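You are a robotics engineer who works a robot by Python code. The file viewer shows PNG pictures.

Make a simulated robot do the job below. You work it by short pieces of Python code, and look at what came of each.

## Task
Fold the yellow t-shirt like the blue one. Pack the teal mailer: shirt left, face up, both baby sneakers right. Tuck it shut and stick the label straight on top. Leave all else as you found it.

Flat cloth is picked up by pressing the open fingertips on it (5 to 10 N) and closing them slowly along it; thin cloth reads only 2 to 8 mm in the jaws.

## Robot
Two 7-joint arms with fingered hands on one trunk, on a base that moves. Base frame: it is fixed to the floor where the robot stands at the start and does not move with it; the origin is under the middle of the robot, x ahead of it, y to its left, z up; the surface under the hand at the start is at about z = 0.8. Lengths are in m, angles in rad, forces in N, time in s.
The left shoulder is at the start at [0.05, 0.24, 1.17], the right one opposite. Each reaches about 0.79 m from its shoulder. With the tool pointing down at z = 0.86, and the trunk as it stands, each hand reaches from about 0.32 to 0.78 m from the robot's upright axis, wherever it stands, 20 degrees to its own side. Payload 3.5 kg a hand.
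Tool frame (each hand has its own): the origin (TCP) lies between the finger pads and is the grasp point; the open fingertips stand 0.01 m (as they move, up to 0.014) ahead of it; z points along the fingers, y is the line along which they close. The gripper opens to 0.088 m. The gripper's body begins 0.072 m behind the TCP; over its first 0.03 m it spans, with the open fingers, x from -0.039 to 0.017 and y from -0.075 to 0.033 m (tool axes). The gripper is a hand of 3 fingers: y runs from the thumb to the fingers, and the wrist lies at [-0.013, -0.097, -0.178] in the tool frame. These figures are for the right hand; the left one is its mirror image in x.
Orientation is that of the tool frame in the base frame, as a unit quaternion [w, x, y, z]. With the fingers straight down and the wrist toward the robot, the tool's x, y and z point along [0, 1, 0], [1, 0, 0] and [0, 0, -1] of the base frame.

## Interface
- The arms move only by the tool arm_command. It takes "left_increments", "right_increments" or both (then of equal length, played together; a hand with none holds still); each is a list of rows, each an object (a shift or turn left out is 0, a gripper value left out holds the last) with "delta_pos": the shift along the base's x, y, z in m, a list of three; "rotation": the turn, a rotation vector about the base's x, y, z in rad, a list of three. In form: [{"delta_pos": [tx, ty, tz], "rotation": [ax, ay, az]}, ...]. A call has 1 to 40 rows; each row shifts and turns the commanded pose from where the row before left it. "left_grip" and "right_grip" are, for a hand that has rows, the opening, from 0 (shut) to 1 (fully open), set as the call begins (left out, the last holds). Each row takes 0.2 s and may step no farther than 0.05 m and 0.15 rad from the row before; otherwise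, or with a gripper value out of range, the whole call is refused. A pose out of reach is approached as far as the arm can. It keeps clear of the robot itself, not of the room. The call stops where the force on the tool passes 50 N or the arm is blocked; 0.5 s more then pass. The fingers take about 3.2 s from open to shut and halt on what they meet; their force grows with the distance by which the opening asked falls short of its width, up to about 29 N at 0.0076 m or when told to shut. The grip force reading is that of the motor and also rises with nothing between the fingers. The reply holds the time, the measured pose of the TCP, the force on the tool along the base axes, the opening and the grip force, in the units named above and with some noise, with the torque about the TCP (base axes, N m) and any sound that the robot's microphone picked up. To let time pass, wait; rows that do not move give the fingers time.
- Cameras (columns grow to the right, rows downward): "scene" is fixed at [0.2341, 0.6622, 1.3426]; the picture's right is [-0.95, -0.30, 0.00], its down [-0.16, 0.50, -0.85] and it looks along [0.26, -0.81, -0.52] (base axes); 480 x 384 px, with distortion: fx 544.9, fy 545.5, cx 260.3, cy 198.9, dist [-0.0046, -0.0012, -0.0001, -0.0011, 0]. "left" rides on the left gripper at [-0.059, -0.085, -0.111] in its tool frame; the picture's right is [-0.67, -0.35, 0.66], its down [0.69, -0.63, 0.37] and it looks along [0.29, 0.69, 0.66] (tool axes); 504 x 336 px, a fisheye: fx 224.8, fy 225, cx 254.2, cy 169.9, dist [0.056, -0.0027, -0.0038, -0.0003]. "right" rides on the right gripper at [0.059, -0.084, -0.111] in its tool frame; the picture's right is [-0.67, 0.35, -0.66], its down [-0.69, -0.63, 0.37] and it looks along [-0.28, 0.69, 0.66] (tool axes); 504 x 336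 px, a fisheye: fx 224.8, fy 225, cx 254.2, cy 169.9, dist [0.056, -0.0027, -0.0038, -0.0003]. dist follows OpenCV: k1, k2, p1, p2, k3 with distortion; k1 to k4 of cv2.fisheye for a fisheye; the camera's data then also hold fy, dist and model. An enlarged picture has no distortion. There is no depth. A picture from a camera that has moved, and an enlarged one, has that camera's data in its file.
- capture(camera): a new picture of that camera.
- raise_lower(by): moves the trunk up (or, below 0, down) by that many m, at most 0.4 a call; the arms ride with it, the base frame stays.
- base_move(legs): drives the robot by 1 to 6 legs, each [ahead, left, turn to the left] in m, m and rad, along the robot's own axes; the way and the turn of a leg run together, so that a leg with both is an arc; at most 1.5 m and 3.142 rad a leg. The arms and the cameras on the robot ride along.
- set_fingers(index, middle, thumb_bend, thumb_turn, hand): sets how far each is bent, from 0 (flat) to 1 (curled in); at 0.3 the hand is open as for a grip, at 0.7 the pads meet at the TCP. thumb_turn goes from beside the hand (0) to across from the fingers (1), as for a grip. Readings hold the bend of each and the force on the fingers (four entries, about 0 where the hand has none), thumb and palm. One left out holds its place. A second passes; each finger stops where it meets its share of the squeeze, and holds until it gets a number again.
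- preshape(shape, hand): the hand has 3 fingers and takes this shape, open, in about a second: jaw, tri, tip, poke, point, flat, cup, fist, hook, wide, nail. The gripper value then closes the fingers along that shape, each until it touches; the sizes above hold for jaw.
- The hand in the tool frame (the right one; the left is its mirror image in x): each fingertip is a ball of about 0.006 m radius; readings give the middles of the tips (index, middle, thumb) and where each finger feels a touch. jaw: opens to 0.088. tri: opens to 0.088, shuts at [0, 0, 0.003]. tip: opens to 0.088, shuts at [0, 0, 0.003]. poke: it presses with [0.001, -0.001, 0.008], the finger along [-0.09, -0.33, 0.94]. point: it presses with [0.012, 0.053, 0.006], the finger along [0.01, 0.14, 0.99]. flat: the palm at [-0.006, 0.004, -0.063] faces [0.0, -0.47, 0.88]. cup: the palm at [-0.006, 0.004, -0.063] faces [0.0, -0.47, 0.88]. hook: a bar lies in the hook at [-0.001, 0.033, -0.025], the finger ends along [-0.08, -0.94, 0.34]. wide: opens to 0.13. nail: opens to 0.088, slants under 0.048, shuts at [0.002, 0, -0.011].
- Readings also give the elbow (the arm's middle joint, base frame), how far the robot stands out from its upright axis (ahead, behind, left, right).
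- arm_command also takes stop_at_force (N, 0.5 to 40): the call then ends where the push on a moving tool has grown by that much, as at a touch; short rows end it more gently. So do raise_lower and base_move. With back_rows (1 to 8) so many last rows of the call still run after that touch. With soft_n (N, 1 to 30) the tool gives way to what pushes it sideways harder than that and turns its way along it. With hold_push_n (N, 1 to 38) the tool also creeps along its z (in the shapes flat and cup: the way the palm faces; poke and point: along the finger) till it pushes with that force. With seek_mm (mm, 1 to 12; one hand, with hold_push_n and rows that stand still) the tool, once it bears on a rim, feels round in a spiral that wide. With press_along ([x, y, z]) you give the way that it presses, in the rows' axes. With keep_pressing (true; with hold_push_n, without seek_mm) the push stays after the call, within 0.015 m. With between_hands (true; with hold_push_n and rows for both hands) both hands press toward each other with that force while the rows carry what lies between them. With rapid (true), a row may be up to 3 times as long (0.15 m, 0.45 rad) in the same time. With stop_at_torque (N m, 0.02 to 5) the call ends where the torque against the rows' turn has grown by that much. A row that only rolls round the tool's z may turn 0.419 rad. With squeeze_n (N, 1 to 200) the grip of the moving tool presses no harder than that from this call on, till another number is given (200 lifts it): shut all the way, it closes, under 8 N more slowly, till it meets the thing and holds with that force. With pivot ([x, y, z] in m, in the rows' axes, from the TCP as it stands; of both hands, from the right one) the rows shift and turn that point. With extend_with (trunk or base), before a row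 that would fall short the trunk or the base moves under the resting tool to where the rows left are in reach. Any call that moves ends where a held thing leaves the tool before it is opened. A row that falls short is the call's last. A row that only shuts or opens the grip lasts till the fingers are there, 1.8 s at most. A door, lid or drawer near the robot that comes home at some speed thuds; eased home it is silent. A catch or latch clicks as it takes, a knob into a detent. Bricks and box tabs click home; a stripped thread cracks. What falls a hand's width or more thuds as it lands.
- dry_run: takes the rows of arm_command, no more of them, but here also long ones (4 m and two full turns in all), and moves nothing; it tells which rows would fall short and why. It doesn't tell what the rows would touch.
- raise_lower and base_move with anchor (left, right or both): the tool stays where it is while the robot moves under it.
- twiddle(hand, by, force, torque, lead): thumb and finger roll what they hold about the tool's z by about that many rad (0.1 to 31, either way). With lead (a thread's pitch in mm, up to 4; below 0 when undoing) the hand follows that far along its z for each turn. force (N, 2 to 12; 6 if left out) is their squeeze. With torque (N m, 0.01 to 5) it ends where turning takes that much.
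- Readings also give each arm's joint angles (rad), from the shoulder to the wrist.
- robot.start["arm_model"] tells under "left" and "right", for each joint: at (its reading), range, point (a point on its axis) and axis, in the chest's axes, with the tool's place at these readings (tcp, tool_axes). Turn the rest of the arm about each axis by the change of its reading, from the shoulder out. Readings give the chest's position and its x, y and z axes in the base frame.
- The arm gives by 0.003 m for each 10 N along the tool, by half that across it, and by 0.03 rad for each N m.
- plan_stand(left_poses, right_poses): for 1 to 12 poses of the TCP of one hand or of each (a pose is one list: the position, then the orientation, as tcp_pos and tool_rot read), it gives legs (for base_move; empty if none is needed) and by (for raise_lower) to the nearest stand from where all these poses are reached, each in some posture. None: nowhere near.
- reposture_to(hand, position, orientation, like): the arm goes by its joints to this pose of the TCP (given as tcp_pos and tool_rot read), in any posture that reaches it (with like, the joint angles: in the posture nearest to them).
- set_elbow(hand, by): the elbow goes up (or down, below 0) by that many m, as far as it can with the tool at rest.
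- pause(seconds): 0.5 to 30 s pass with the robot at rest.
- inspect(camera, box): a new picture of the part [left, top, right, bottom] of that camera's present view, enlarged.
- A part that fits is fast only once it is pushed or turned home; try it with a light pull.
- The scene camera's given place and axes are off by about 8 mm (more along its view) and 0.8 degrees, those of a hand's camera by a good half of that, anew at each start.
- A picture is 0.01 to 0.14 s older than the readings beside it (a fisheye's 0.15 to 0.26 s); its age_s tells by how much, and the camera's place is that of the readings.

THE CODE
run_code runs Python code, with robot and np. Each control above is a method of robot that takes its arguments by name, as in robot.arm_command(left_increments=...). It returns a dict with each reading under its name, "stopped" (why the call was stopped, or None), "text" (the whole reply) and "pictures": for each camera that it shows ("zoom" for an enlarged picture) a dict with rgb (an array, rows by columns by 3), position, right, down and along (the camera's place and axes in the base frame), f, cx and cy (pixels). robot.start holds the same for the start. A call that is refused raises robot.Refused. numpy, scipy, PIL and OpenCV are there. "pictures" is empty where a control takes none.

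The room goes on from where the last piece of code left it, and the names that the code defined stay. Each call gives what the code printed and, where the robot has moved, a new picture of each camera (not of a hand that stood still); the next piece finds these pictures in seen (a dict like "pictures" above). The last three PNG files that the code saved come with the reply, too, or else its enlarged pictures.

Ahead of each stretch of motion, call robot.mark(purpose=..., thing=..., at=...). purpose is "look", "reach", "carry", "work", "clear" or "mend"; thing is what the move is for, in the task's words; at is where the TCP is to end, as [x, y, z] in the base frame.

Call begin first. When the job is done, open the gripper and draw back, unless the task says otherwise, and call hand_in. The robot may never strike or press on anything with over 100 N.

Request:
begin()

```text
The code runs in /workdir/runs/start0.
t: 0.0
left_tcp_pos: [0.3974, 0.265, 0.9438]
left_tool_rot: [0.0, 0.707, 0.707, -0.001]
left_force: [0.0, 0.0, 0.0]
left_ft_torque: [0.0, 0.0, 0.0]
left_grip_width: 0.0877
left_finger_force: 0.0
left_shape: jaw
left_bend: [0.3, 0.3, 0.3, 0.97]
left_finger forces: [0.0, 0.1, 0.1, 0.1, 0.0, 0.0]
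left_fingertips: [[-0.005, 0.0498, 0.0012], [0.0089, 0.0495, 0.0036], [0.0001, -0.0503, 0.0005]]
left_joint angles: [0.295, 0.339, 0.112, 2.445, 1.365, -2.569, 1.292]
left_elbow: [0.134, 0.337, 0.896]
right_tcp_pos: [0.5522, -0.0896, 1.0237]
right_tool_rot: [0.0, 0.708, 0.707, -0.001]
right_force: [0.0, 0.0, 0.0]
right_ft_torque: [0.0, 0.0, 0.0]
right_grip_width: 0.0876
right_finger_force: 0.0
right_shape: jaw
right_bend: [0.3, 0.3, 0.3, 0.97]
right_finger forces: [0.0, 0.0, 0.0, 0.1, 0.0, 0.0]
right_fingertips: [[0.0045, 0.0495, 0.0015], [-0.009, 0.0502, 0.0033], [0.0004, -0.0502, 0.0013]]
right_joint angles: [0.951, -0.229, 0.108, 1.777, 0.592, -2.435, 1.009]
right_elbow: [0.27, -0.133, 0.984]
trunk travel left (down, up): [-0.249, 0.206]
robot x, y, heading: [-0.002, -0.0018, 0.002]
stands out: [0.62, 0.23, 0.4, 0.32]
chest position: [0.0071, 0.0011, 1.1728]
chest axes: [[0.9933, -0.0001, -0.1153], [0.0, 1.0, -0.0009], [0.1153, 0.0009, 0.9933]]
at 0 s; pictures: scene, right, left
```

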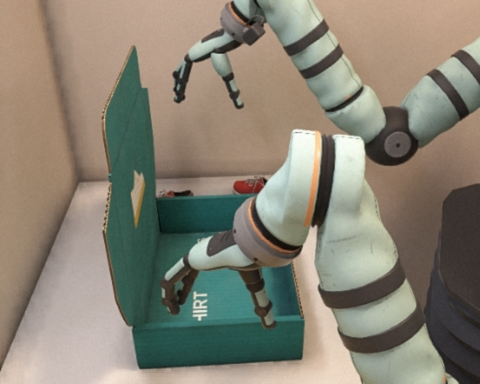

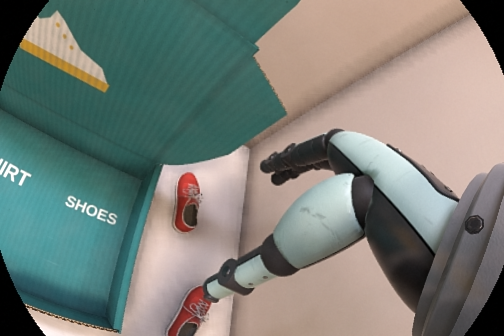

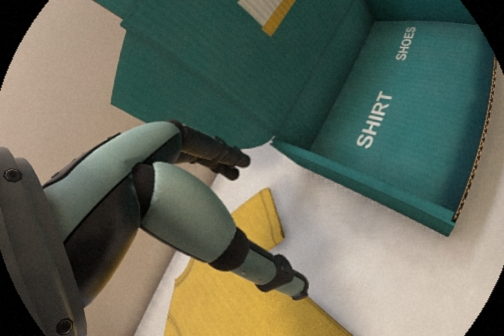

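```python
import numpy as np, cv2, os, json
from PIL import Image
print(robot.start.keys())
for k,v in robot.start['pictures'].items():
    print(k,{a:(b if a!='rgb' else b.shape) for a,b in v.items()})
print(robot.start['arm_model'])
print(os.getcwd(), os.listdir('.'))
def save(p,name,s=2):
    im=Image.fromarray(p['rgb'] if isinstance(p,dict) else p)
    im=im.resize((im.width*s,im.height*s),Image.LANCZOS); im.save(name)
for k,v in robot.start['pictures'].items(): save(v,k+'0.png',3 if k!='scene' else 2)
```

```text
dict_keys(['stopped', 'text', 't', 'left_tcp_pos', 'left_tool_rot', 'left_force', 'left_ft_torque', 'left_grip_width', 'left_finger_force', 'left_shape', 'left_bend', 'left_finger forces', 'left_fingertips', 'left_joint angles', 'left_elbow', 'right_tcp_pos', 'right_tool_rot', 'right_force', 'right_ft_torque', 'right_grip_width', 'right_finger_force', 'right_shape', 'right_bend', 'right_finger forces', 'right_fingertips', 'right_joint angles', 'right_elbow', 'trunk travel left (down, up)', 'robot x, y, heading', 'stands out', 'chest position', 'chest axes', 'pictures', 'arm_model'])
scene {'position': array([0.2341, 0.6622, 1.3426]), 'right': array([-0.9525, -0.3044,  0.    ]), 'down': array([-0.1596,  0.4993, -0.8516]), 'along': array([ 0.2592, -0.8112, -0.5242]), 'f': 544.9, 'cx': 260.3, 'cy': 198.9, 'fy': 545.5, 'dist': array([-0.0046, -0.0012, -0.0001, -0.0011,  0.    ]), 'model': 'radial', 'age_s': 0.091, 'rgb': (384, 480, 3)}
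right {'position': array([ 0.467 , -0.0311,  1.1341]), 'right': array([ 0.3481, -0.6705,  0.6552]), 'down': array([-0.6316, -0.6842, -0.3646]), 'along': array([ 0.6928, -0.2869, -0.6617]), 'f': 224.8, 'cx': 254.2, 'cy': 169.9, 'fy': 225.0, 'dist': array([ 0.056 , -0.0027, -0.0038, -0.0003]), 'model': 'fisheye', 'age_s': 0.176, 'rgb': (336, 504, 3)}
left {'position': array([0.3125, 0.2063, 1.0543]), 'right': array([-0.3495, -0.6701, -0.6549]), 'down': array([-0.6297,  0.6855, -0.3653]), 'along': array([ 0.6937,  0.2848, -0.6616]), 'f': 224.8, 'cx': 254.2, 'cy': 169.9, 'fy': 225.0, 'dist': array([ 0.056 , -0.0027, -0.0038, -0.0003]), 'model': 'fisheye', 'age_s': 0.173, 'rgb': (336, 504, 3)}
{'left': {'at': [0.29409, 0.33842, 0.11135, 2.44486, 1.36485, -2.56843, 1.29224], 'range': [[-1.15192, 2.96706], [-0.40143, 2.56563], [-2.56563, 2.56563], [0.03491, 2.51327], [-2.86234, 2.86234], [-2.86234, 2.86234], [-3.00197, 3.00197]], 'point': [[0.0368, 0.172, 0.0011], [0.0426, 0.2391, 0.002], [0.069, 0.268, -0.0794], [0.1579, 0.3361, -0.2603], [0.2196, 0.3211, -0.1884], [0.2944, 0.2758, -0.0148], [0.3324, 0.2758, -0.0545]], 'axis': [[0.0009, -0.9551, -0.2964], [0.9563, -0.0858, 0.2794], [-0.292, -0.3202, 0.9012], [0.1183, -0.9472, -0.2981], [-0.385, 0.233, -0.893], [-0.9475, -0.238, -0.2137], [-0.6908, -0.0006, 0.723]], 'slides': [False, False, False, False, False, False, False], 'tcp': [0.4114, 0.2633, -0.1801], 'tool_axes': [[-0.0001, 1.0, 0.0007], [0.9932, 0.0, 0.1166], [0.1166, 0.0007, -0.9932]]}, 'right': {'at': [0.95155, -0.22951, 0.10804, 1.7764, 0.59202, -2.43439, 1.00967], 'range': [[-1.15192, 2.96706], [-0.40143, 2.56563], [-2.56563, 2.56563], [0.03491, 2.51327], [-2.86234, 2.86234], [-2.86234, 2.86234], [-3.00197, 3.00197]], 'point': [[0.0369, -0.1741, 0.0008], [0.0531,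 -0.239, 0.0088], [0.1167, -0.2087, -0.0478], [0.2831, -0.134, -0.1573], [0.349, -0.1174, -0.0896], [0.4389, -0.104, 0.0822], [0.4769, -0.104, 0.0424]], 'axis': [[-0.0007, -0.9556, 0.2947], [-0.5783, -0.24, -0.7797], [0.7044, 0.3351, -0.6257], [0.3467, -0.9317, -0.1087], [0.4624, 0.069, 0.884], [0.8748, -0.4626, 0.1443], [0.6907, -0.0007, -0.7232]], 'slides': [False, False, False, False, False, False, False], 'tcp': [0.5558, -0.0914, -0.0831], 'tool_axes': [[0.0019, 1.0, 0.0008], [0.9932, -0.002, 0.1164], [0.1164, 0.0006, -0.9932]]}}
/workdir/runs/start0 ['now.json', '.link', '.new', '.mark', '.shown', 'printed.txt', 'pics']
at 0 s; pictures: scene0.png, right0.png, left0.png
```

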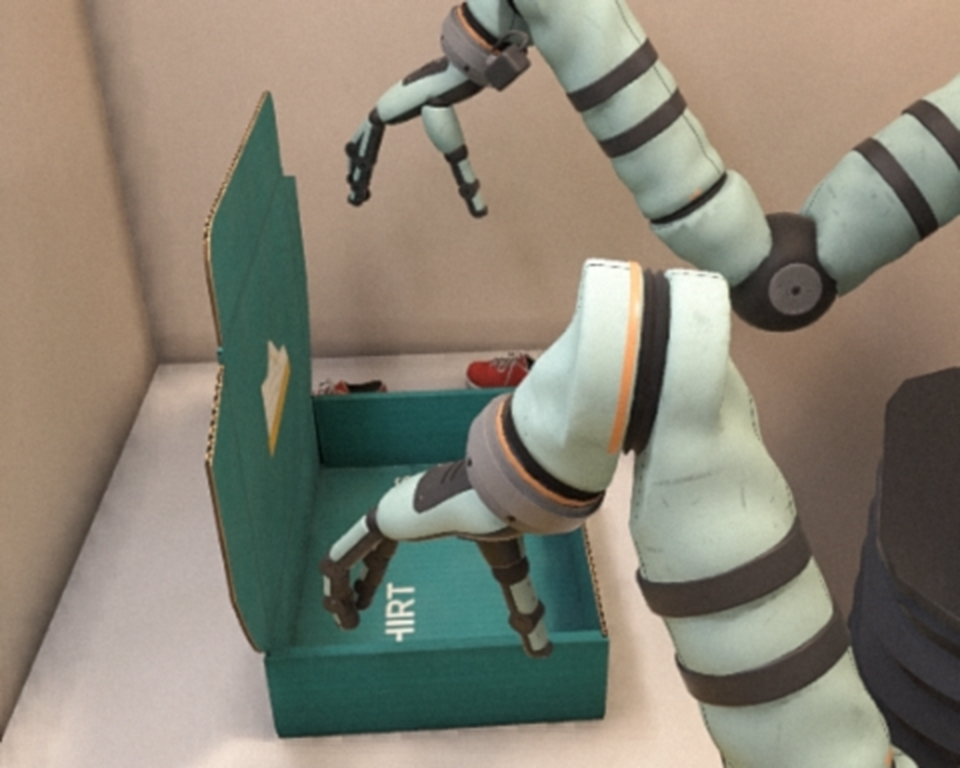

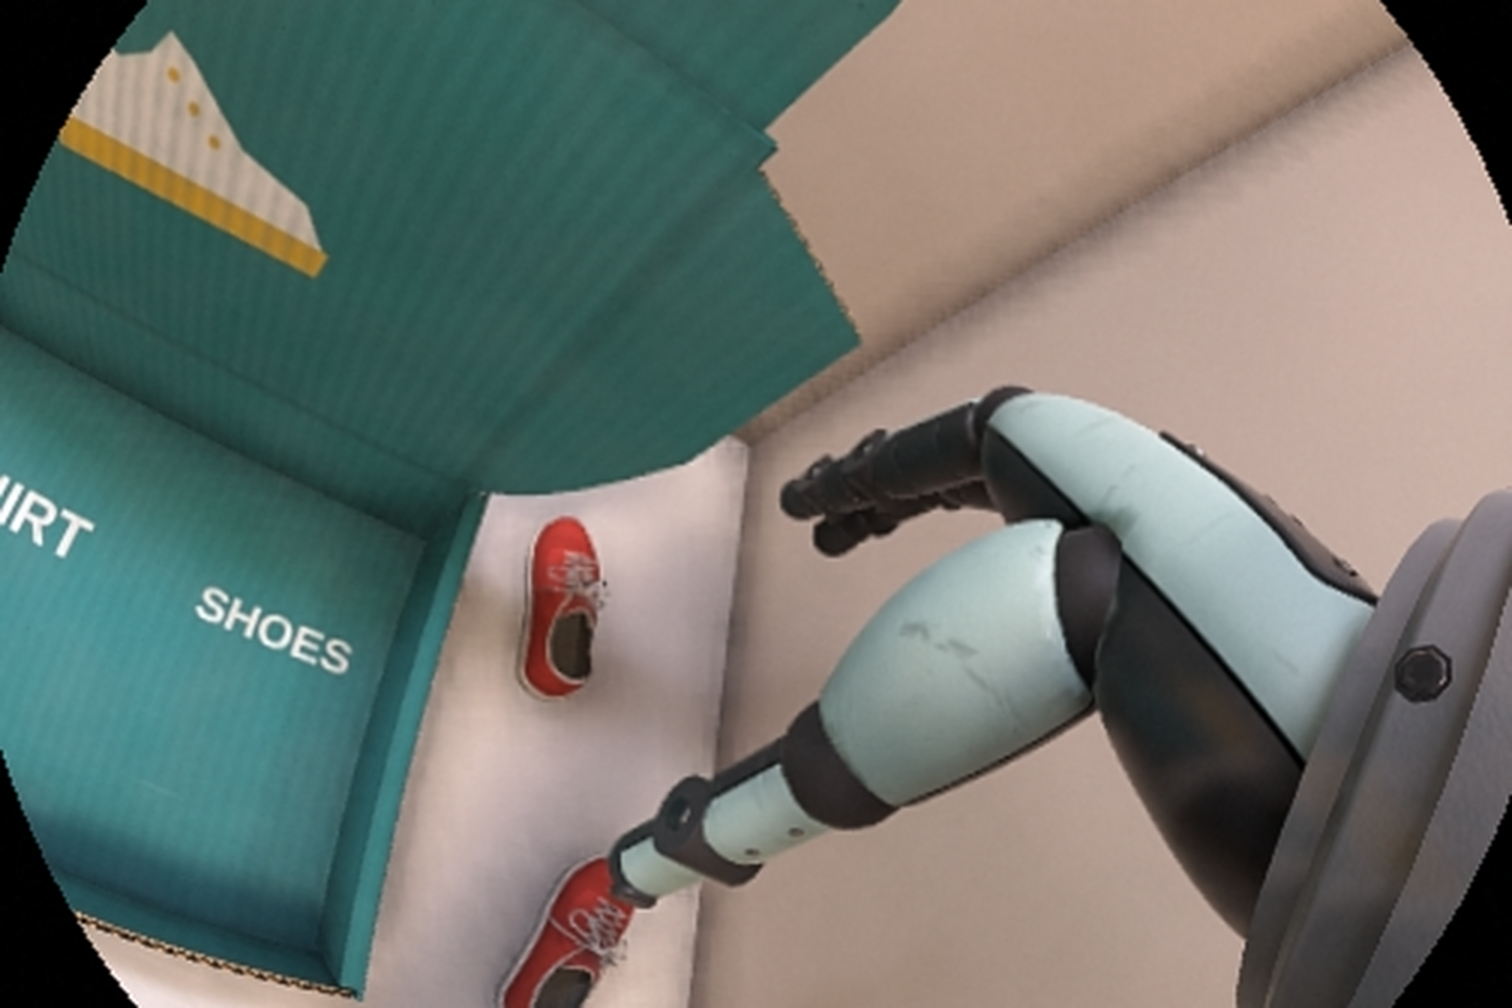

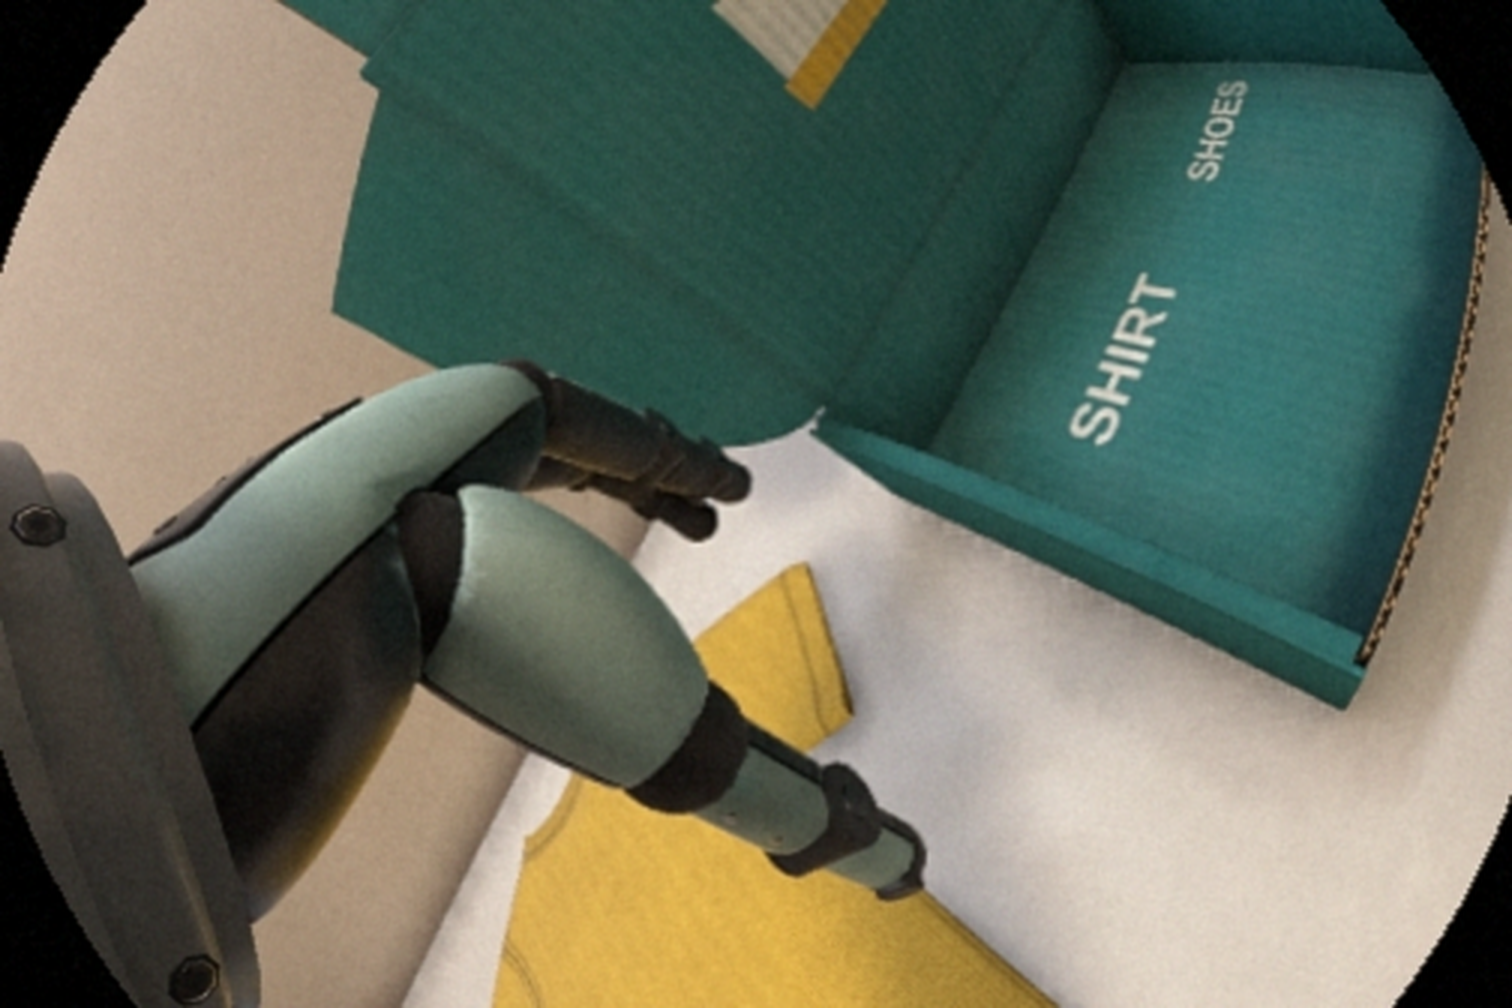

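```python
lib = r'''
import numpy as np, cv2
from PIL import Image, ImageDraw
from scipy.spatial.transform import Rotation as R
def axes(p):
    return np.array([p['right'],p['down'],p['along']],float)
def proj(p,P):
    P=np.asarray(P,float); sh=P.shape[:-1]; Q=(P.reshape(-1,3)-np.asarray(p['position']))@axes(p).T
    f=p['f']; fy=p.get('fy',f); m=p.get('model',None)
    if m=='fisheye':
        r=np.hypot(Q[:,0],Q[:,1]); th=np.arctan2(r,Q[:,2]); k=p['dist']
        td=th*(1+k[0]*th**2+k[1]*th**4+k[2]*th**6+k[3]*th**8)
        s=td/np.maximum(r,1e-9); x=Q[:,0]*s; y=Q[:,1]*s
        bad=th>1.45
    else:
        z=np.maximum(Q[:,2],1e-6); x=Q[:,0]/z; y=Q[:,1]/z; bad=Q[:,2]<=1e-3
        if m is not None and 'dist' in p and p['dist'] is not None:
            k1,k2,p1,p2,k3=p['dist']; r2=x*x+y*y; bad|=r2>2; g=1+k1*r2+k2*r2**2+k3*r2**3
            x,y=x*g+2*p1*x*y+p2*(r2+2*x*x), y*g+p1*(r2+2*y*y)+2*p2*x*y
    uv=np.stack([f*x+p['cx'],fy*y+p['cy']],-1); uv[bad]=-1e4
    return uv.reshape(sh+(2,))
def ray(p,u,v):
    f=p['f']; fy=p.get('fy',f); m=p.get('model',None)
    x=(u-p['cx'])/f; y=(v-p['cy'])/fy
    if m=='fisheye':
        td=np.hypot(x,y); th=td; k=p['dist']
        for i in range(30): th=td/(1+k[0]*th**2+k[1]*th**4+k[2]*th**6+k[3]*th**8)
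        s=np.sin(th)/max(td,1e-9); d=np.array([x*s,y*s,np.cos(th)])
    else:
        if m is not None and 'dist' in p and p['dist'] is not None:
            K=np.array([[f,0,p['cx']],[0,fy,p['cy']],[0,0,1]])
            x,y=cv2.undistortPoints(np.array([[[u,v]]],float),K,np.array(p['dist']))[0,0]
        d=np.array([x,y,1.])
    d=d@axes(p); return d/np.linalg.norm(d)
def hit(p,u,v,z=0.8,ax=2):
    d=ray(p,u,v); o=np.asarray(p['position']); return o+d*(z-o[ax])/d[ax]
def tri(obs):
    A=np.zeros((3,3)); b=np.zeros(3); L=[]
    for p,u,v in obs:
        d=ray(p,u,v); M=np.eye(3)-np.outer(d,d); o=np.asarray(p['position']); A+=M; b+=M@o; L.append((M,o))
    X=np.linalg.solve(A,b); return X,[float(np.linalg.norm(M@(X-o))) for M,o in L]
def ortho(p,x0,x1,y0,y1,z=0.8,res=0.001,grid=0.05,name=None,marks=()):
    xs=np.arange(x1,x0,-res); ys=np.arange(y1,y0,-res)
    X,Y=np.meshgrid(xs,ys,indexing='ij'); P=np.stack([X,Y,np.full_like(X,z)],-1)
    uv=proj(p,P).astype(np.float32)
    im=cv2.remap(np.ascontiguousarray(p['rgb']),uv[...,0],uv[...,1],cv2.INTER_CUBIC)
    if grid:
        ov=im.copy()
        for x in np.arange(np.ceil(x0/grid)*grid,x1+1e-9,grid):
            r=int(round((x1-x)/res)); cv2.line(ov,(0,r),(im.shape[1],r),(255,255,255),1)
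        for y in np.arange(np.ceil(y0/grid)*grid,y1+1e-9,grid):
            c=int(round((y1-y)/res)); cv2.line(ov,(c,0),(c,im.shape[0]),(255,255,255),1)
        im=cv2.addWeighted(im,0.7,ov,0.3,0)
        for x in np.arange(np.ceil(x0/grid)*grid,x1+1e-9,grid):
            r=int(round((x1-x)/res)); cv2.putText(im,'%.2f'%x,(2,r-2),0,0.4,(255,0,0),1,cv2.LINE_AA)
        for y in np.arange(np.ceil(y0/grid)*grid,y1+1e-9,grid):
            c=int(round((y1-y)/res)); cv2.putText(im,'%.2f'%y,(c+2,12),0,0.4,(255,0,0),1,cv2.LINE_AA)
    for m in marks:
        cv2.drawMarker(im,(int(round((y1-m[1])/res)),int(round((x1-m[0])/res))),(255,0,255),0,10,1)
    if name: Image.fromarray(im).save(name)
    return im
def save(p,name,s=2,pts=(),lines=()):
    a=p['rgb'] if isinstance(p,dict) else p
    im=Image.fromarray(a); im=im.resize((int(im.width*s),int(im.height*s)),Image.LANCZOS)
    d=ImageDraw.Draw(im)
    for q in pts:
        u,v=(proj(p,q)+.5)*s-.5; d.ellipse([u-3,v-3,u+3,v+3],outline=(255,0,255))
    for L in lines:
        L=np.asarray(L,float)
        for a,b in zip(L[:-1],L[1:]):
            uv=(proj(p,np.linspace(a,b,20))+.5)*s-.5
            uv=[tuple(x) for x in uv if x[0]>-5000]
            if len(uv)>1: d.line(uv,fill=(255,0,255),width=1)
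    im.save(name)
def view(p,target,fov=60,n=(900,700),name=None,up=(0,0,1)):
    o=np.asarray(p['position']); a=np.asarray(target,float)-o; a/=np.linalg.norm(a)
    r=np.cross(a,up); r/=np.linalg.norm(r); d=np.cross(a,r); f=n[0]/2/np.tan(np.radians(fov/2))
    U,V=np.meshgrid(np.arange(n[0])-n[0]/2,np.arange(n[1])-n[1]/2)
    P=o+a+U[...,None]*r/f+V[...,None]*d/f
    uv=proj(p,P).astype(np.float32)
    im=cv2.remap(np.ascontiguousarray(p['rgb']),uv[...,0],uv[...,1],cv2.INTER_CUBIC)
    if name: Image.fromarray(im).save(name)
    return dict(rgb=im,position=o,right=r,down=d,along=a,f=f,cx=n[0]/2,cy=n[1]/2)
def q2R(q): return R.from_quat([q[1],q[2],q[3],q[0]])
def R2q(r):
    x,y,z,w=r.as_quat(); return [float(w),float(x),float(y),float(z)]
DOWN=R.from_matrix(np.array([[0,1,0],[1,0,0],[0,0,-1.]]).T)
def ori(yaw=0,pitch=0,roll=0):
    # pitch>0: fingers lean ahead (tool z toward +x); roll>0: tool z toward +y ; degrees
    return R.from_euler('z',yaw,degrees=True)*R.from_euler('x',roll,degrees=True)*R.from_euler('y',-pitch,degrees=True)*DOWN
'''
open('lib.py','w').write(lib); exec(lib)
S0=robot.start['pictures']
ortho(S0['left'],0.15,0.95,-0.3,0.9,res=0.001,name='o1.png');
ortho(S0['right'],0.15,0.95,-0.6,0.4,res=0.001,name='o2.png');
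ortho(S0['scene'],0.15,0.95,-0.6,0.4,res=0.001,name='o3.png');
```

```text
at 0 s; pictures: o1.png, o2.png, o3.png
```

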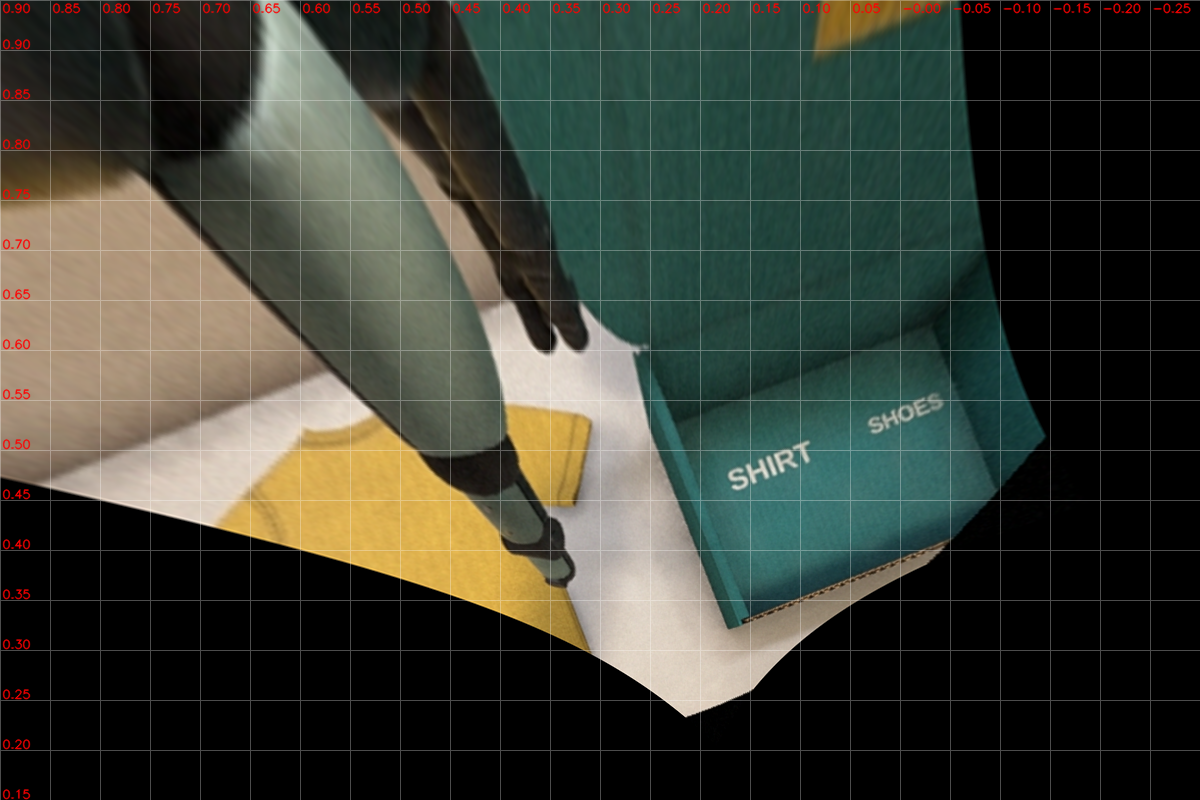

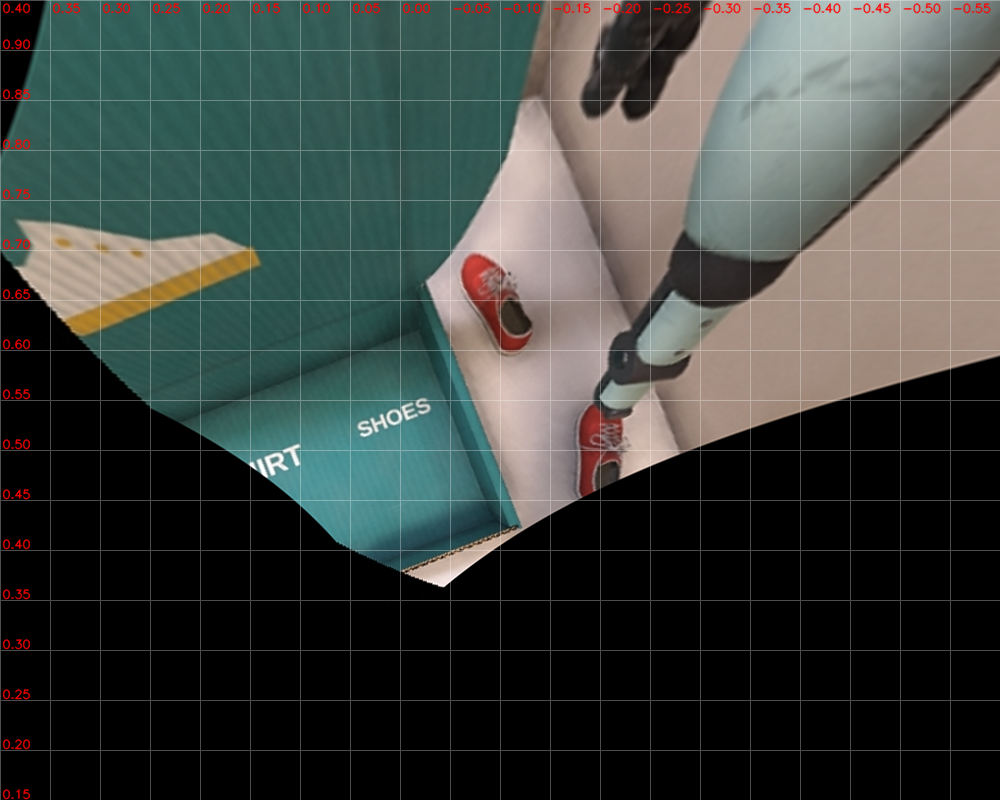

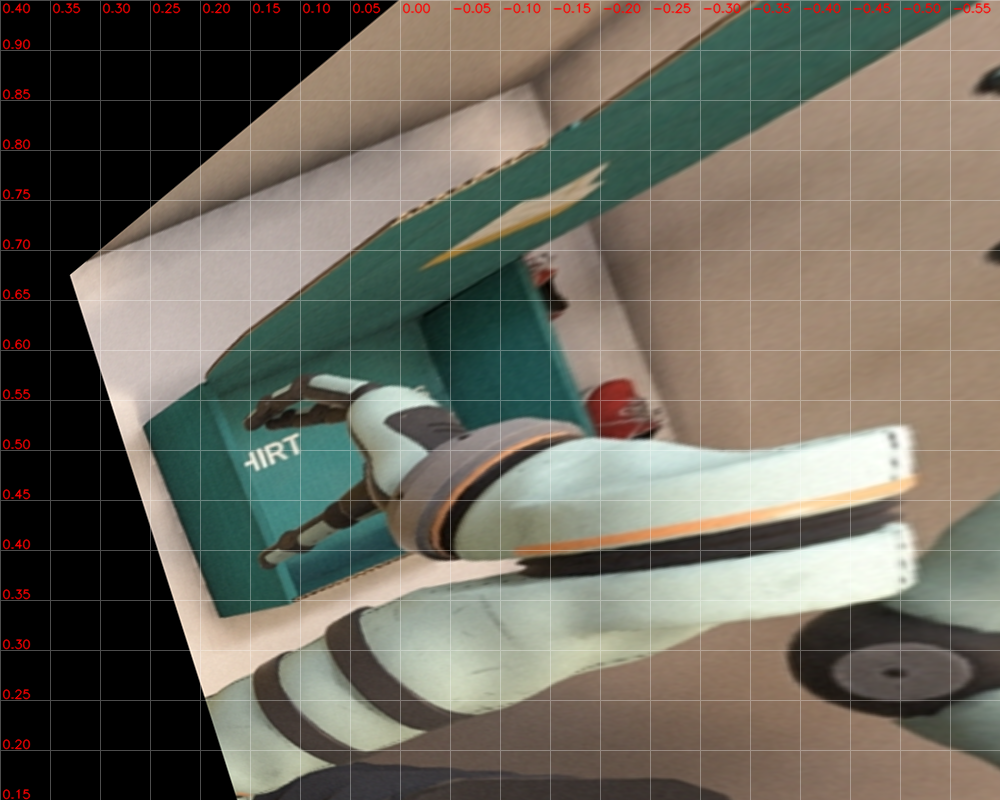

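```python
lib2 = r'''
from scipy.spatial.transform import Slerp
class St: pass
st=St()
def upd(r):
    st.r=r
    return r
def pose(h): return np.array(st.r[h+'_tcp_pos'],float), q2R(st.r[h+'_tool_rot'])
def campose(h,pos,rot):
    p=dict(robot.start['pictures'][h]); p0=np.array(robot.start[h+'_tcp_pos']); r0=q2R(robot.start[h+'_tool_rot'])
    d=rot*r0.inv()
    for k in ('right','down','along'): p[k]=d.apply(p[k])
    p['position']=np.asarray(pos)+d.apply(np.array(p['position'])-p0)
    return p
def mkrows(P,Rs):
    return [dict(delta_pos=[float(x) for x in (P[i+1]-P[i])],rotation=[float(x) for x in (Rs[i+1]*Rs[i].inv()).as_rotvec()]) for i in range(len(P)-1)]
def sample(start,wps,step=0.035,astep=0.12,n=None,smooth=0.03,ease=True):
    ps=[np.array(start[0],float)]; rs=[start[1]]
    for p,r in wps:
        ps.append(ps[-1] if p is None else np.array(p,float)); rs.append(rs[-1] if r is None else r)
    c=[0]
    for i in range(len(ps)-1):
        c.append(c[-1]+max(np.linalg.norm(ps[i+1]-ps[i])/step,(rs[i+1]*rs[i].inv()).magnitude()/astep,1e-3))
    c=np.array(c); T=c[-1]; ps=np.array(ps)
    sl=Slerp(c,R.concatenate(rs))
    if n is None: n=int(np.ceil(T+(1 if ease and T>2 else 0)))
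    n=max(n,1)
    v=np.ones(n)
    if ease and n>3: v[0]=v[-1]=0.55
    t=np.concatenate([[0],np.cumsum(v)]); t=np.clip(t/t[-1]*T,0,T)
    def at(s): return np.array([np.interp(s,c,ps[:,k]) for k in range(3)])
    P=[]
    for s in t:
        w=min(smooth/step,s,T-s)
        P.append(np.mean([at(x) for x in np.linspace(s-w,s+w,9)],0))
    return P,[sl(s) for s in t]
def rows(h,wps,**k):
    return mkrows(*sample(pose(h),wps,**k))
def rows2(L,Rr,**k):
    n=k.pop('n',None) or max(len(rows('left',L,**k)),len(rows('right',Rr,**k)))
    return rows('left',L,n=n,**k),rows('right',Rr,n=n,**k)
def show(r=None,hands=('left','right')):
    r=r or st.r
    print('t',r.get('t'),'stopped',r.get('stopped'),'base',r.get('robot x, y, heading'),'trunk',r.get('trunk travel left (down, up)'))
    for h in hands:
        p=np.array(r[h+'_tcp_pos']); rr=TR.inv()*q2R(r[h+'_tool_rot'])*DOWN.inv(); e=rr.as_euler('ZXY',degrees=True)
        print(' ',h,'T',np.round(toT(p),4),'yaw/pitch/roll',np.round([e[0],-e[2],e[1]],1),'F',np.round(TR.inv().apply(r[h+'_force']),1),'w',r[h+'_grip_width'],'gf',r[h+'_finger_force'],'ff',r[h+'_finger forces'],'elbT',np.round(toT(r[h+'_elbow']),3))
    for k in r:
        if 'sound' in k or 'heard' in k: print('  SOUND',k,r[k])
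TA=21.0
TR=R.from_euler('z',TA,degrees=True)
def toT(p): return TR.inv().apply(np.asarray(p,float))
def T(u,w=None,z=None):
    return TR.apply(np.array([u,w,z],float) if w is not None else np.asarray(u,float))
def O(yaw=0,pitch=0,roll=0): return TR*ori(yaw,pitch,roll)
def picT(p):
    q=dict(p)
    for k in ('position','right','down','along'): q[k]=toT(p[k])
    return q
def mark(purpose,thing,at): robot.mark(purpose=purpose,thing=thing,at=[float(x) for x in at])
'''
open('lib2.py','w').write(lib2); exec(lib2)
upd(robot.start); show()
# hand mask in left camera
m=np.full((336,504,3),255,np.uint8)
poly=np.array([[0,145],[40,185],[130,125],[175,120],[250,152],[240,182],[215,185],[245,235],[310,280],[305,302],[200,262],[142,230],[85,336],[0,336]])
cv2.fillPoly(m,[poly],(60,60,60)); m[S0['left']['rgb'].sum(2)<12]=0
MASKL=m
ims=[]
for pos,o in [((0.33,0.48,1.10),ori(40,0,35)),((0.33,0.48,1.10),ori(70,20,20)),((0.33,0.48,1.12),ori(60,10,40)),((0.33,0.48,1.12),ori(90,20,10))]:
    c=campose('left',pos,o); c['rgb']=m
    ims.append(ortho(picT(c),-0.1,0.9,-0.1,1.5,res=0.003,grid=0.2))
    print(robot.dry_run(left_increments=rows('left',[(pos,o)]))['text'])
Image.fromarray(np.vstack([np.hstack(ims[:2]),np.hstack(ims[2:])])).save('cov.png')
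ortho(picT(S0['left']),0.15,0.85,-0.3,0.7,name='o1.png');
```

```text
t 0.0 stopped None base [-0.002, -0.0018, 0.002] trunk [-0.249, 0.206]
  left T [0.466  0.105  0.9438] yaw/pitch/roll [-21.   -0.1  -0.1] F [0. 0. 0.] w 0.0877 gf 0.0 ff [0.0, 0.1, 0.1, 0.1, 0.0, 0.0] elbT [0.246 0.267 0.896]
  right T [ 0.4834 -0.2815  1.0237] yaw/pitch/roll [-21.1  -0.1  -0.1] F [0. 0. 0.] w 0.0876 gf 0.0 ff [0.0, 0.0, 0.0, 0.1, 0.0, 0.0] elbT [ 0.204 -0.221  0.984]
every row is in reach
left fingertips at the last pose, as now bent (base frame): [[0.368, 0.508, 1.097], [0.361, 0.518, 1.105], [0.29, 0.447, 1.101]]
left hand would fall short: row 4, 5 (row 4: joint 4 at its end (1 is at the shoulder); short by 0.023 m and 0.105 rad; another posture of the arm reaches the last pose; with extend_with the robot looks for a place from which the rows are in reach)
left fingertips at the last pose, as now bent (base frame): [[0.354, 0.52, 1.114], [0.342, 0.526, 1.119], [0.307, 0.438, 1.085]]
every row is in reach
left fingertips at the last pose, as now bent (base frame): [[0.36, 0.517, 1.123], [0.351, 0.524, 1.132], [0.299, 0.44, 1.114]]
left hand would fall short: row 4, 6, 14, 15 (row 4: joint 4, 6 at its end (1 is at the shoulder); short by 0.011 m and 0.052 rad; another posture of the arm reaches the last pose; with extend_with the robot looks for a place from which the rows are in reach)
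left fingertips at the last pose, as now bent (base frame): [[0.336, 0.525, 1.136], [0.322, 0.526, 1.138], [0.326, 0.432, 1.104]]
at 0 s; pictures: scene, cov.png, o1.png
```

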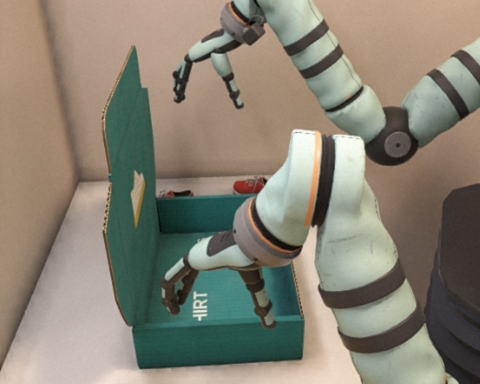

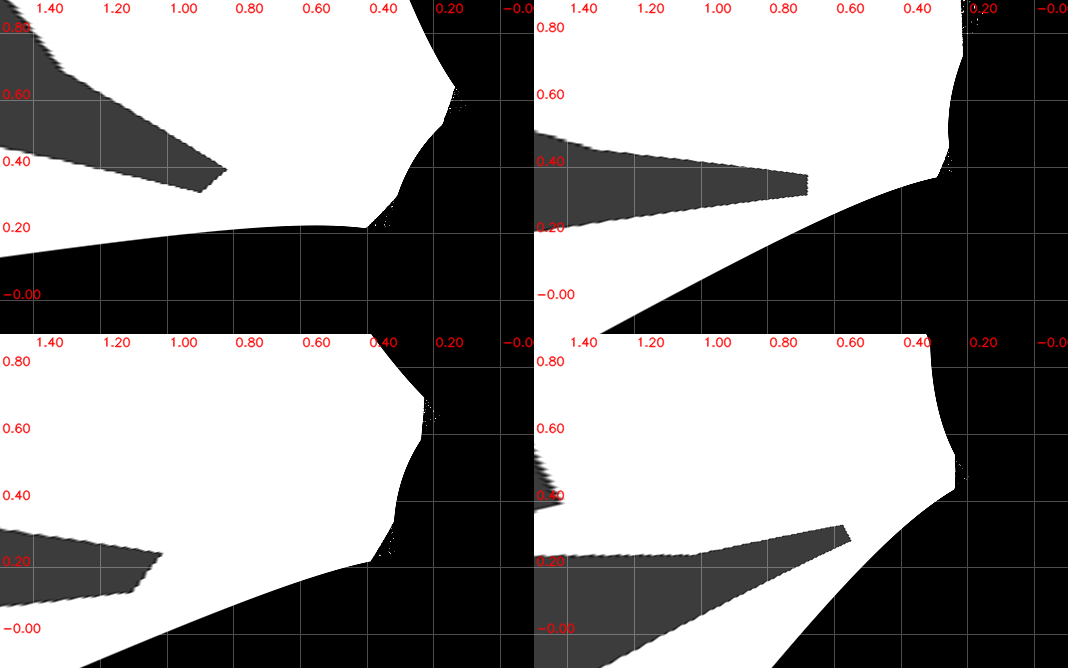

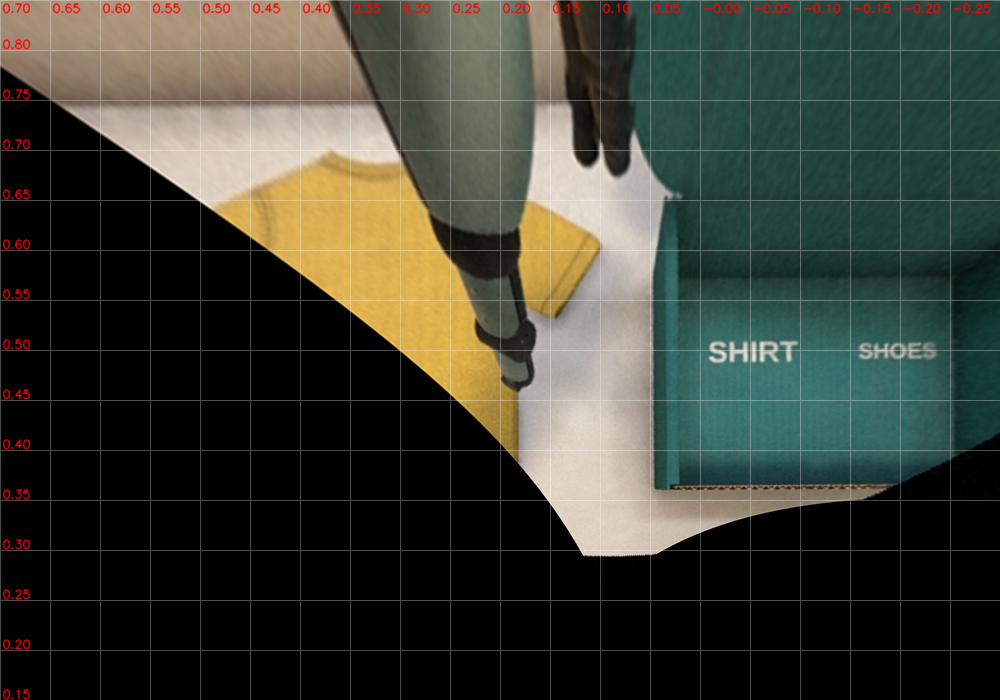

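```python
tgt=(0.33,0.48,1.10)
rw=rows('left',[(tgt,ori(48,5,36))])
d=robot.dry_run(left_increments=rw)['text']; print(d)
if d.startswith('every'):
    mark('look','blue t-shirt, yellow t-shirt and label',tgt)
    r=upd(robot.arm_command(left_increments=rw)); show()
    L1=robot.capture(camera='left')['pictures']['left']; SC1=robot.capture(camera='scene')['pictures']['scene']
    save(L1,'l.png',3); ortho(picT(L1),0.1,0.9,0.0,1.4,name='o1.png')
```

```text
every row is in reach
left fingertips at the last pose, as now bent (base frame): [[0.366, 0.512, 1.101], [0.358, 0.52, 1.109], [0.293, 0.444, 1.098]]
t 3.3 stopped None base [-0.002, -0.0018, 0.002] trunk [-0.249, 0.206]
  left T [0.4786 0.329  1.1025] yaw/pitch/roll [26.9  4.9 36.1] F [ 1.3  0.3 -0.9] w 0.0877 gf 0.0 ff [0.1, 0.1, 0.0, 0.0, 0.1, 0.1] elbT [0.284 0.453 1.26 ]
  right T [ 0.4832 -0.2816  1.0237] yaw/pitch/roll [-21.1  -0.1  -0.1] F [ 0.3 -0.2  0.9] w 0.0877 gf 0.0 ff [0.0, 0.0, 0.0, 0.1, 0.0, 0.1] elbT [ 0.204 -0.221  0.984]
at 3 s; pictures: scene, left, l.png, o1.png
```

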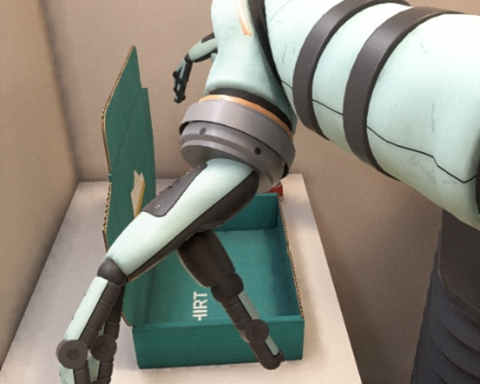

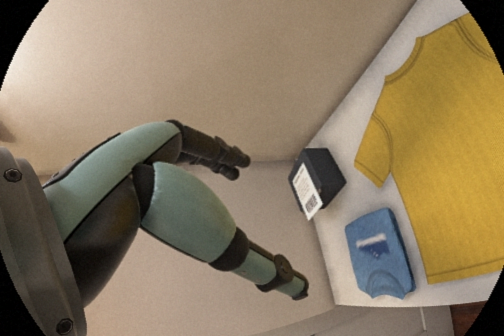

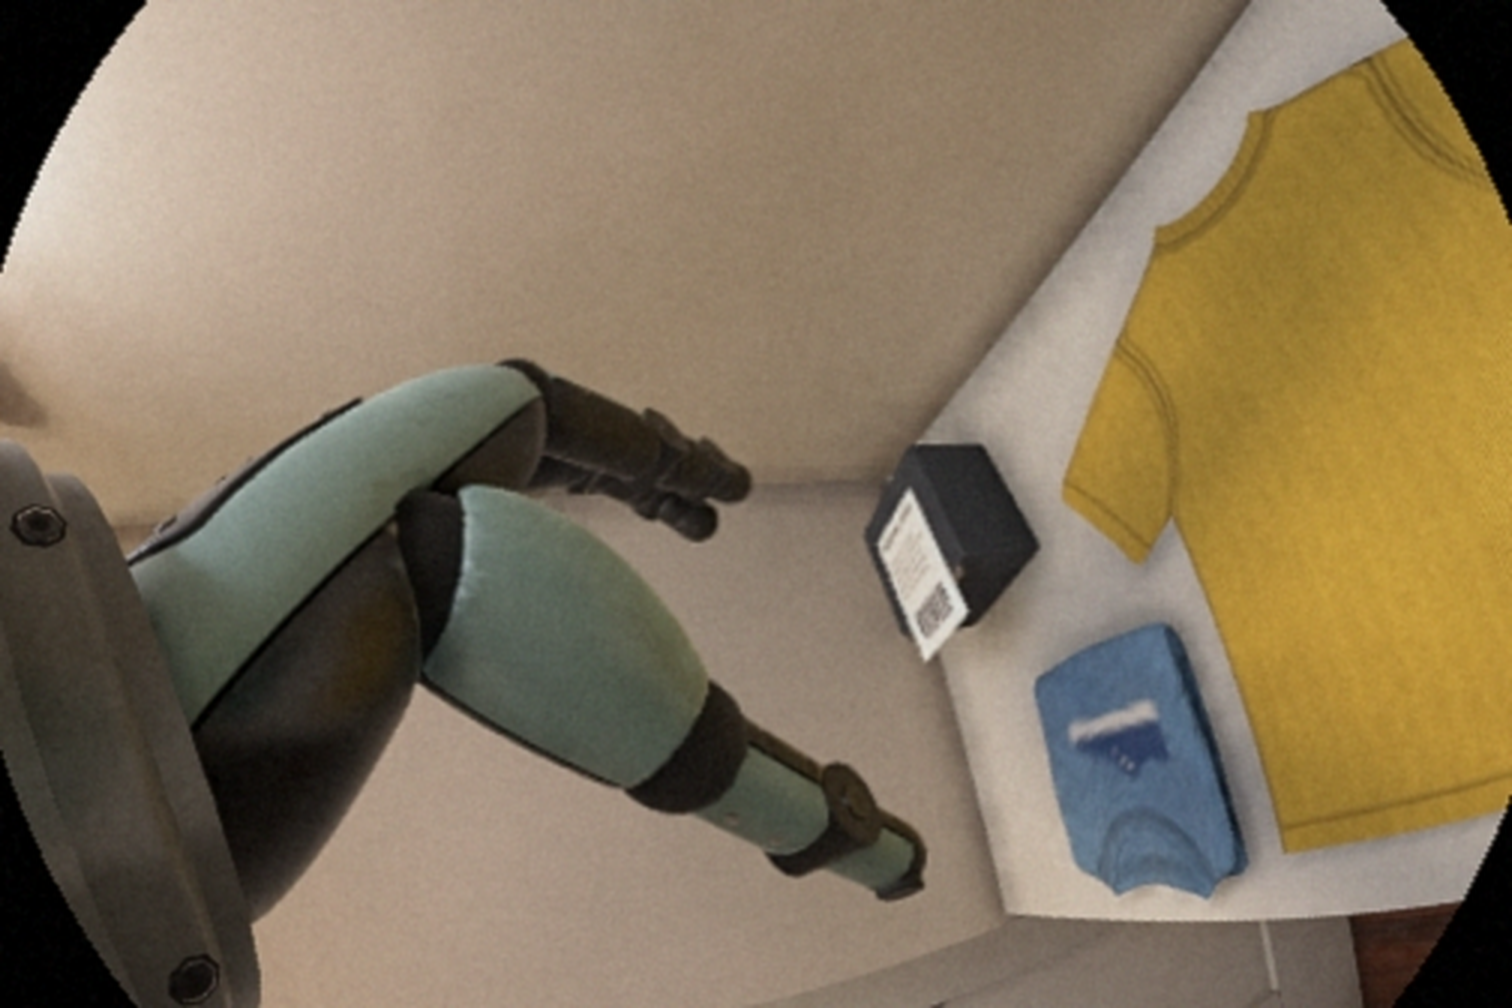

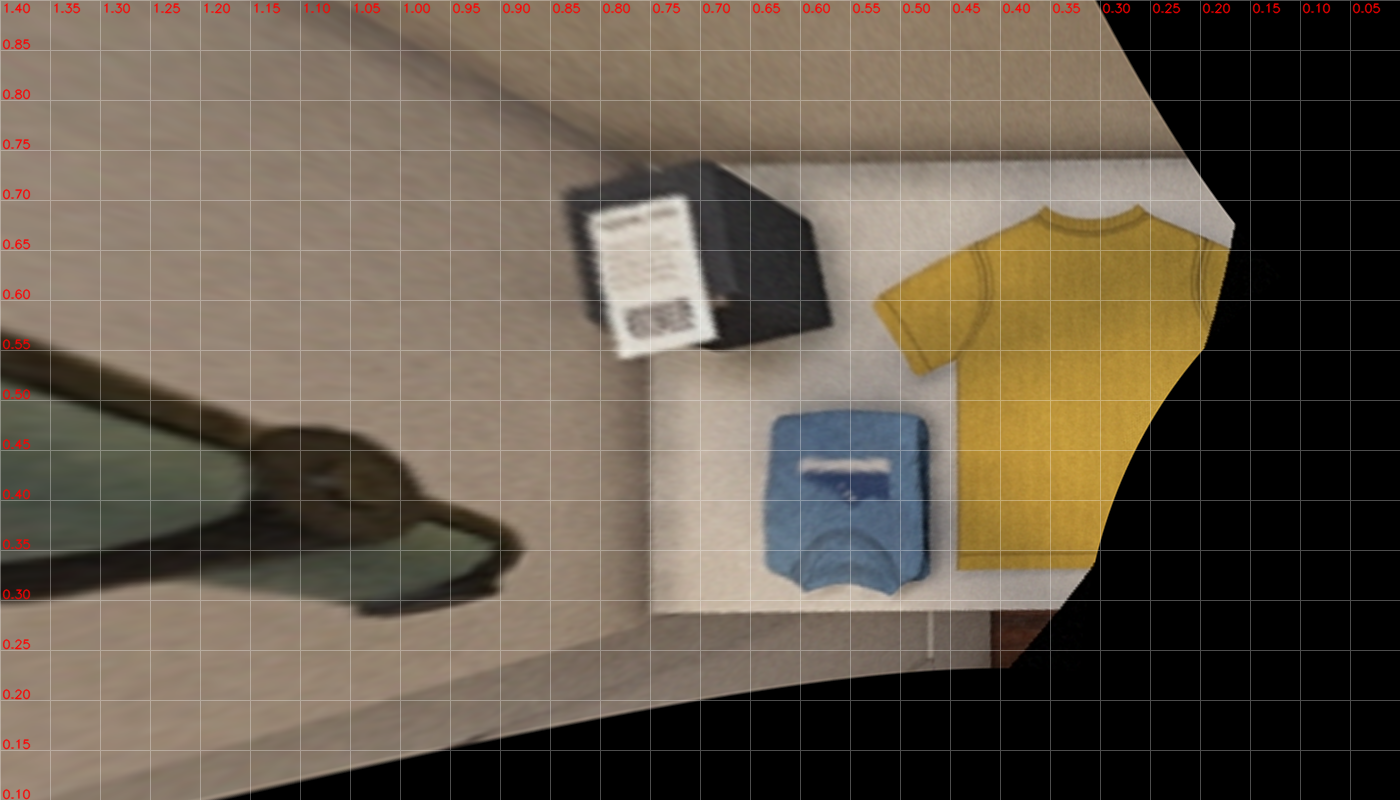

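```python
def zoom(cam,box,name=None,s=2):
    z=robot.inspect(camera=cam,box=[int(b) for b in box])['pictures']['zoom']
    if name: save(z,name,s)
    return z
Zb=zoom('left',[330,195,435,310],'z1.png'); Zl=zoom('left',[275,135,365,230],'z2.png')
print({k:(v if k!='rgb' else v.shape) for k,v in Zb.items()})
view(L1,T(0.2,0.75,0.8),fov=100,n=(1000,800),name='v.png');
```

```text
{'position': array([0.3462, 0.3368, 1.1508]), 'right': array([-0.0926, -0.3094, -0.9464]), 'down': array([-0.9934,  0.0941,  0.0665]), 'along': array([ 0.0685,  0.9463, -0.316 ]), 'f': 623.8, 'cx': -218.2, 'cy': -63.6, 'age_s': 0.182, 'rgb': (504, 504, 3)}
at 3 s; pictures: z1.png, z2.png, v.png
```

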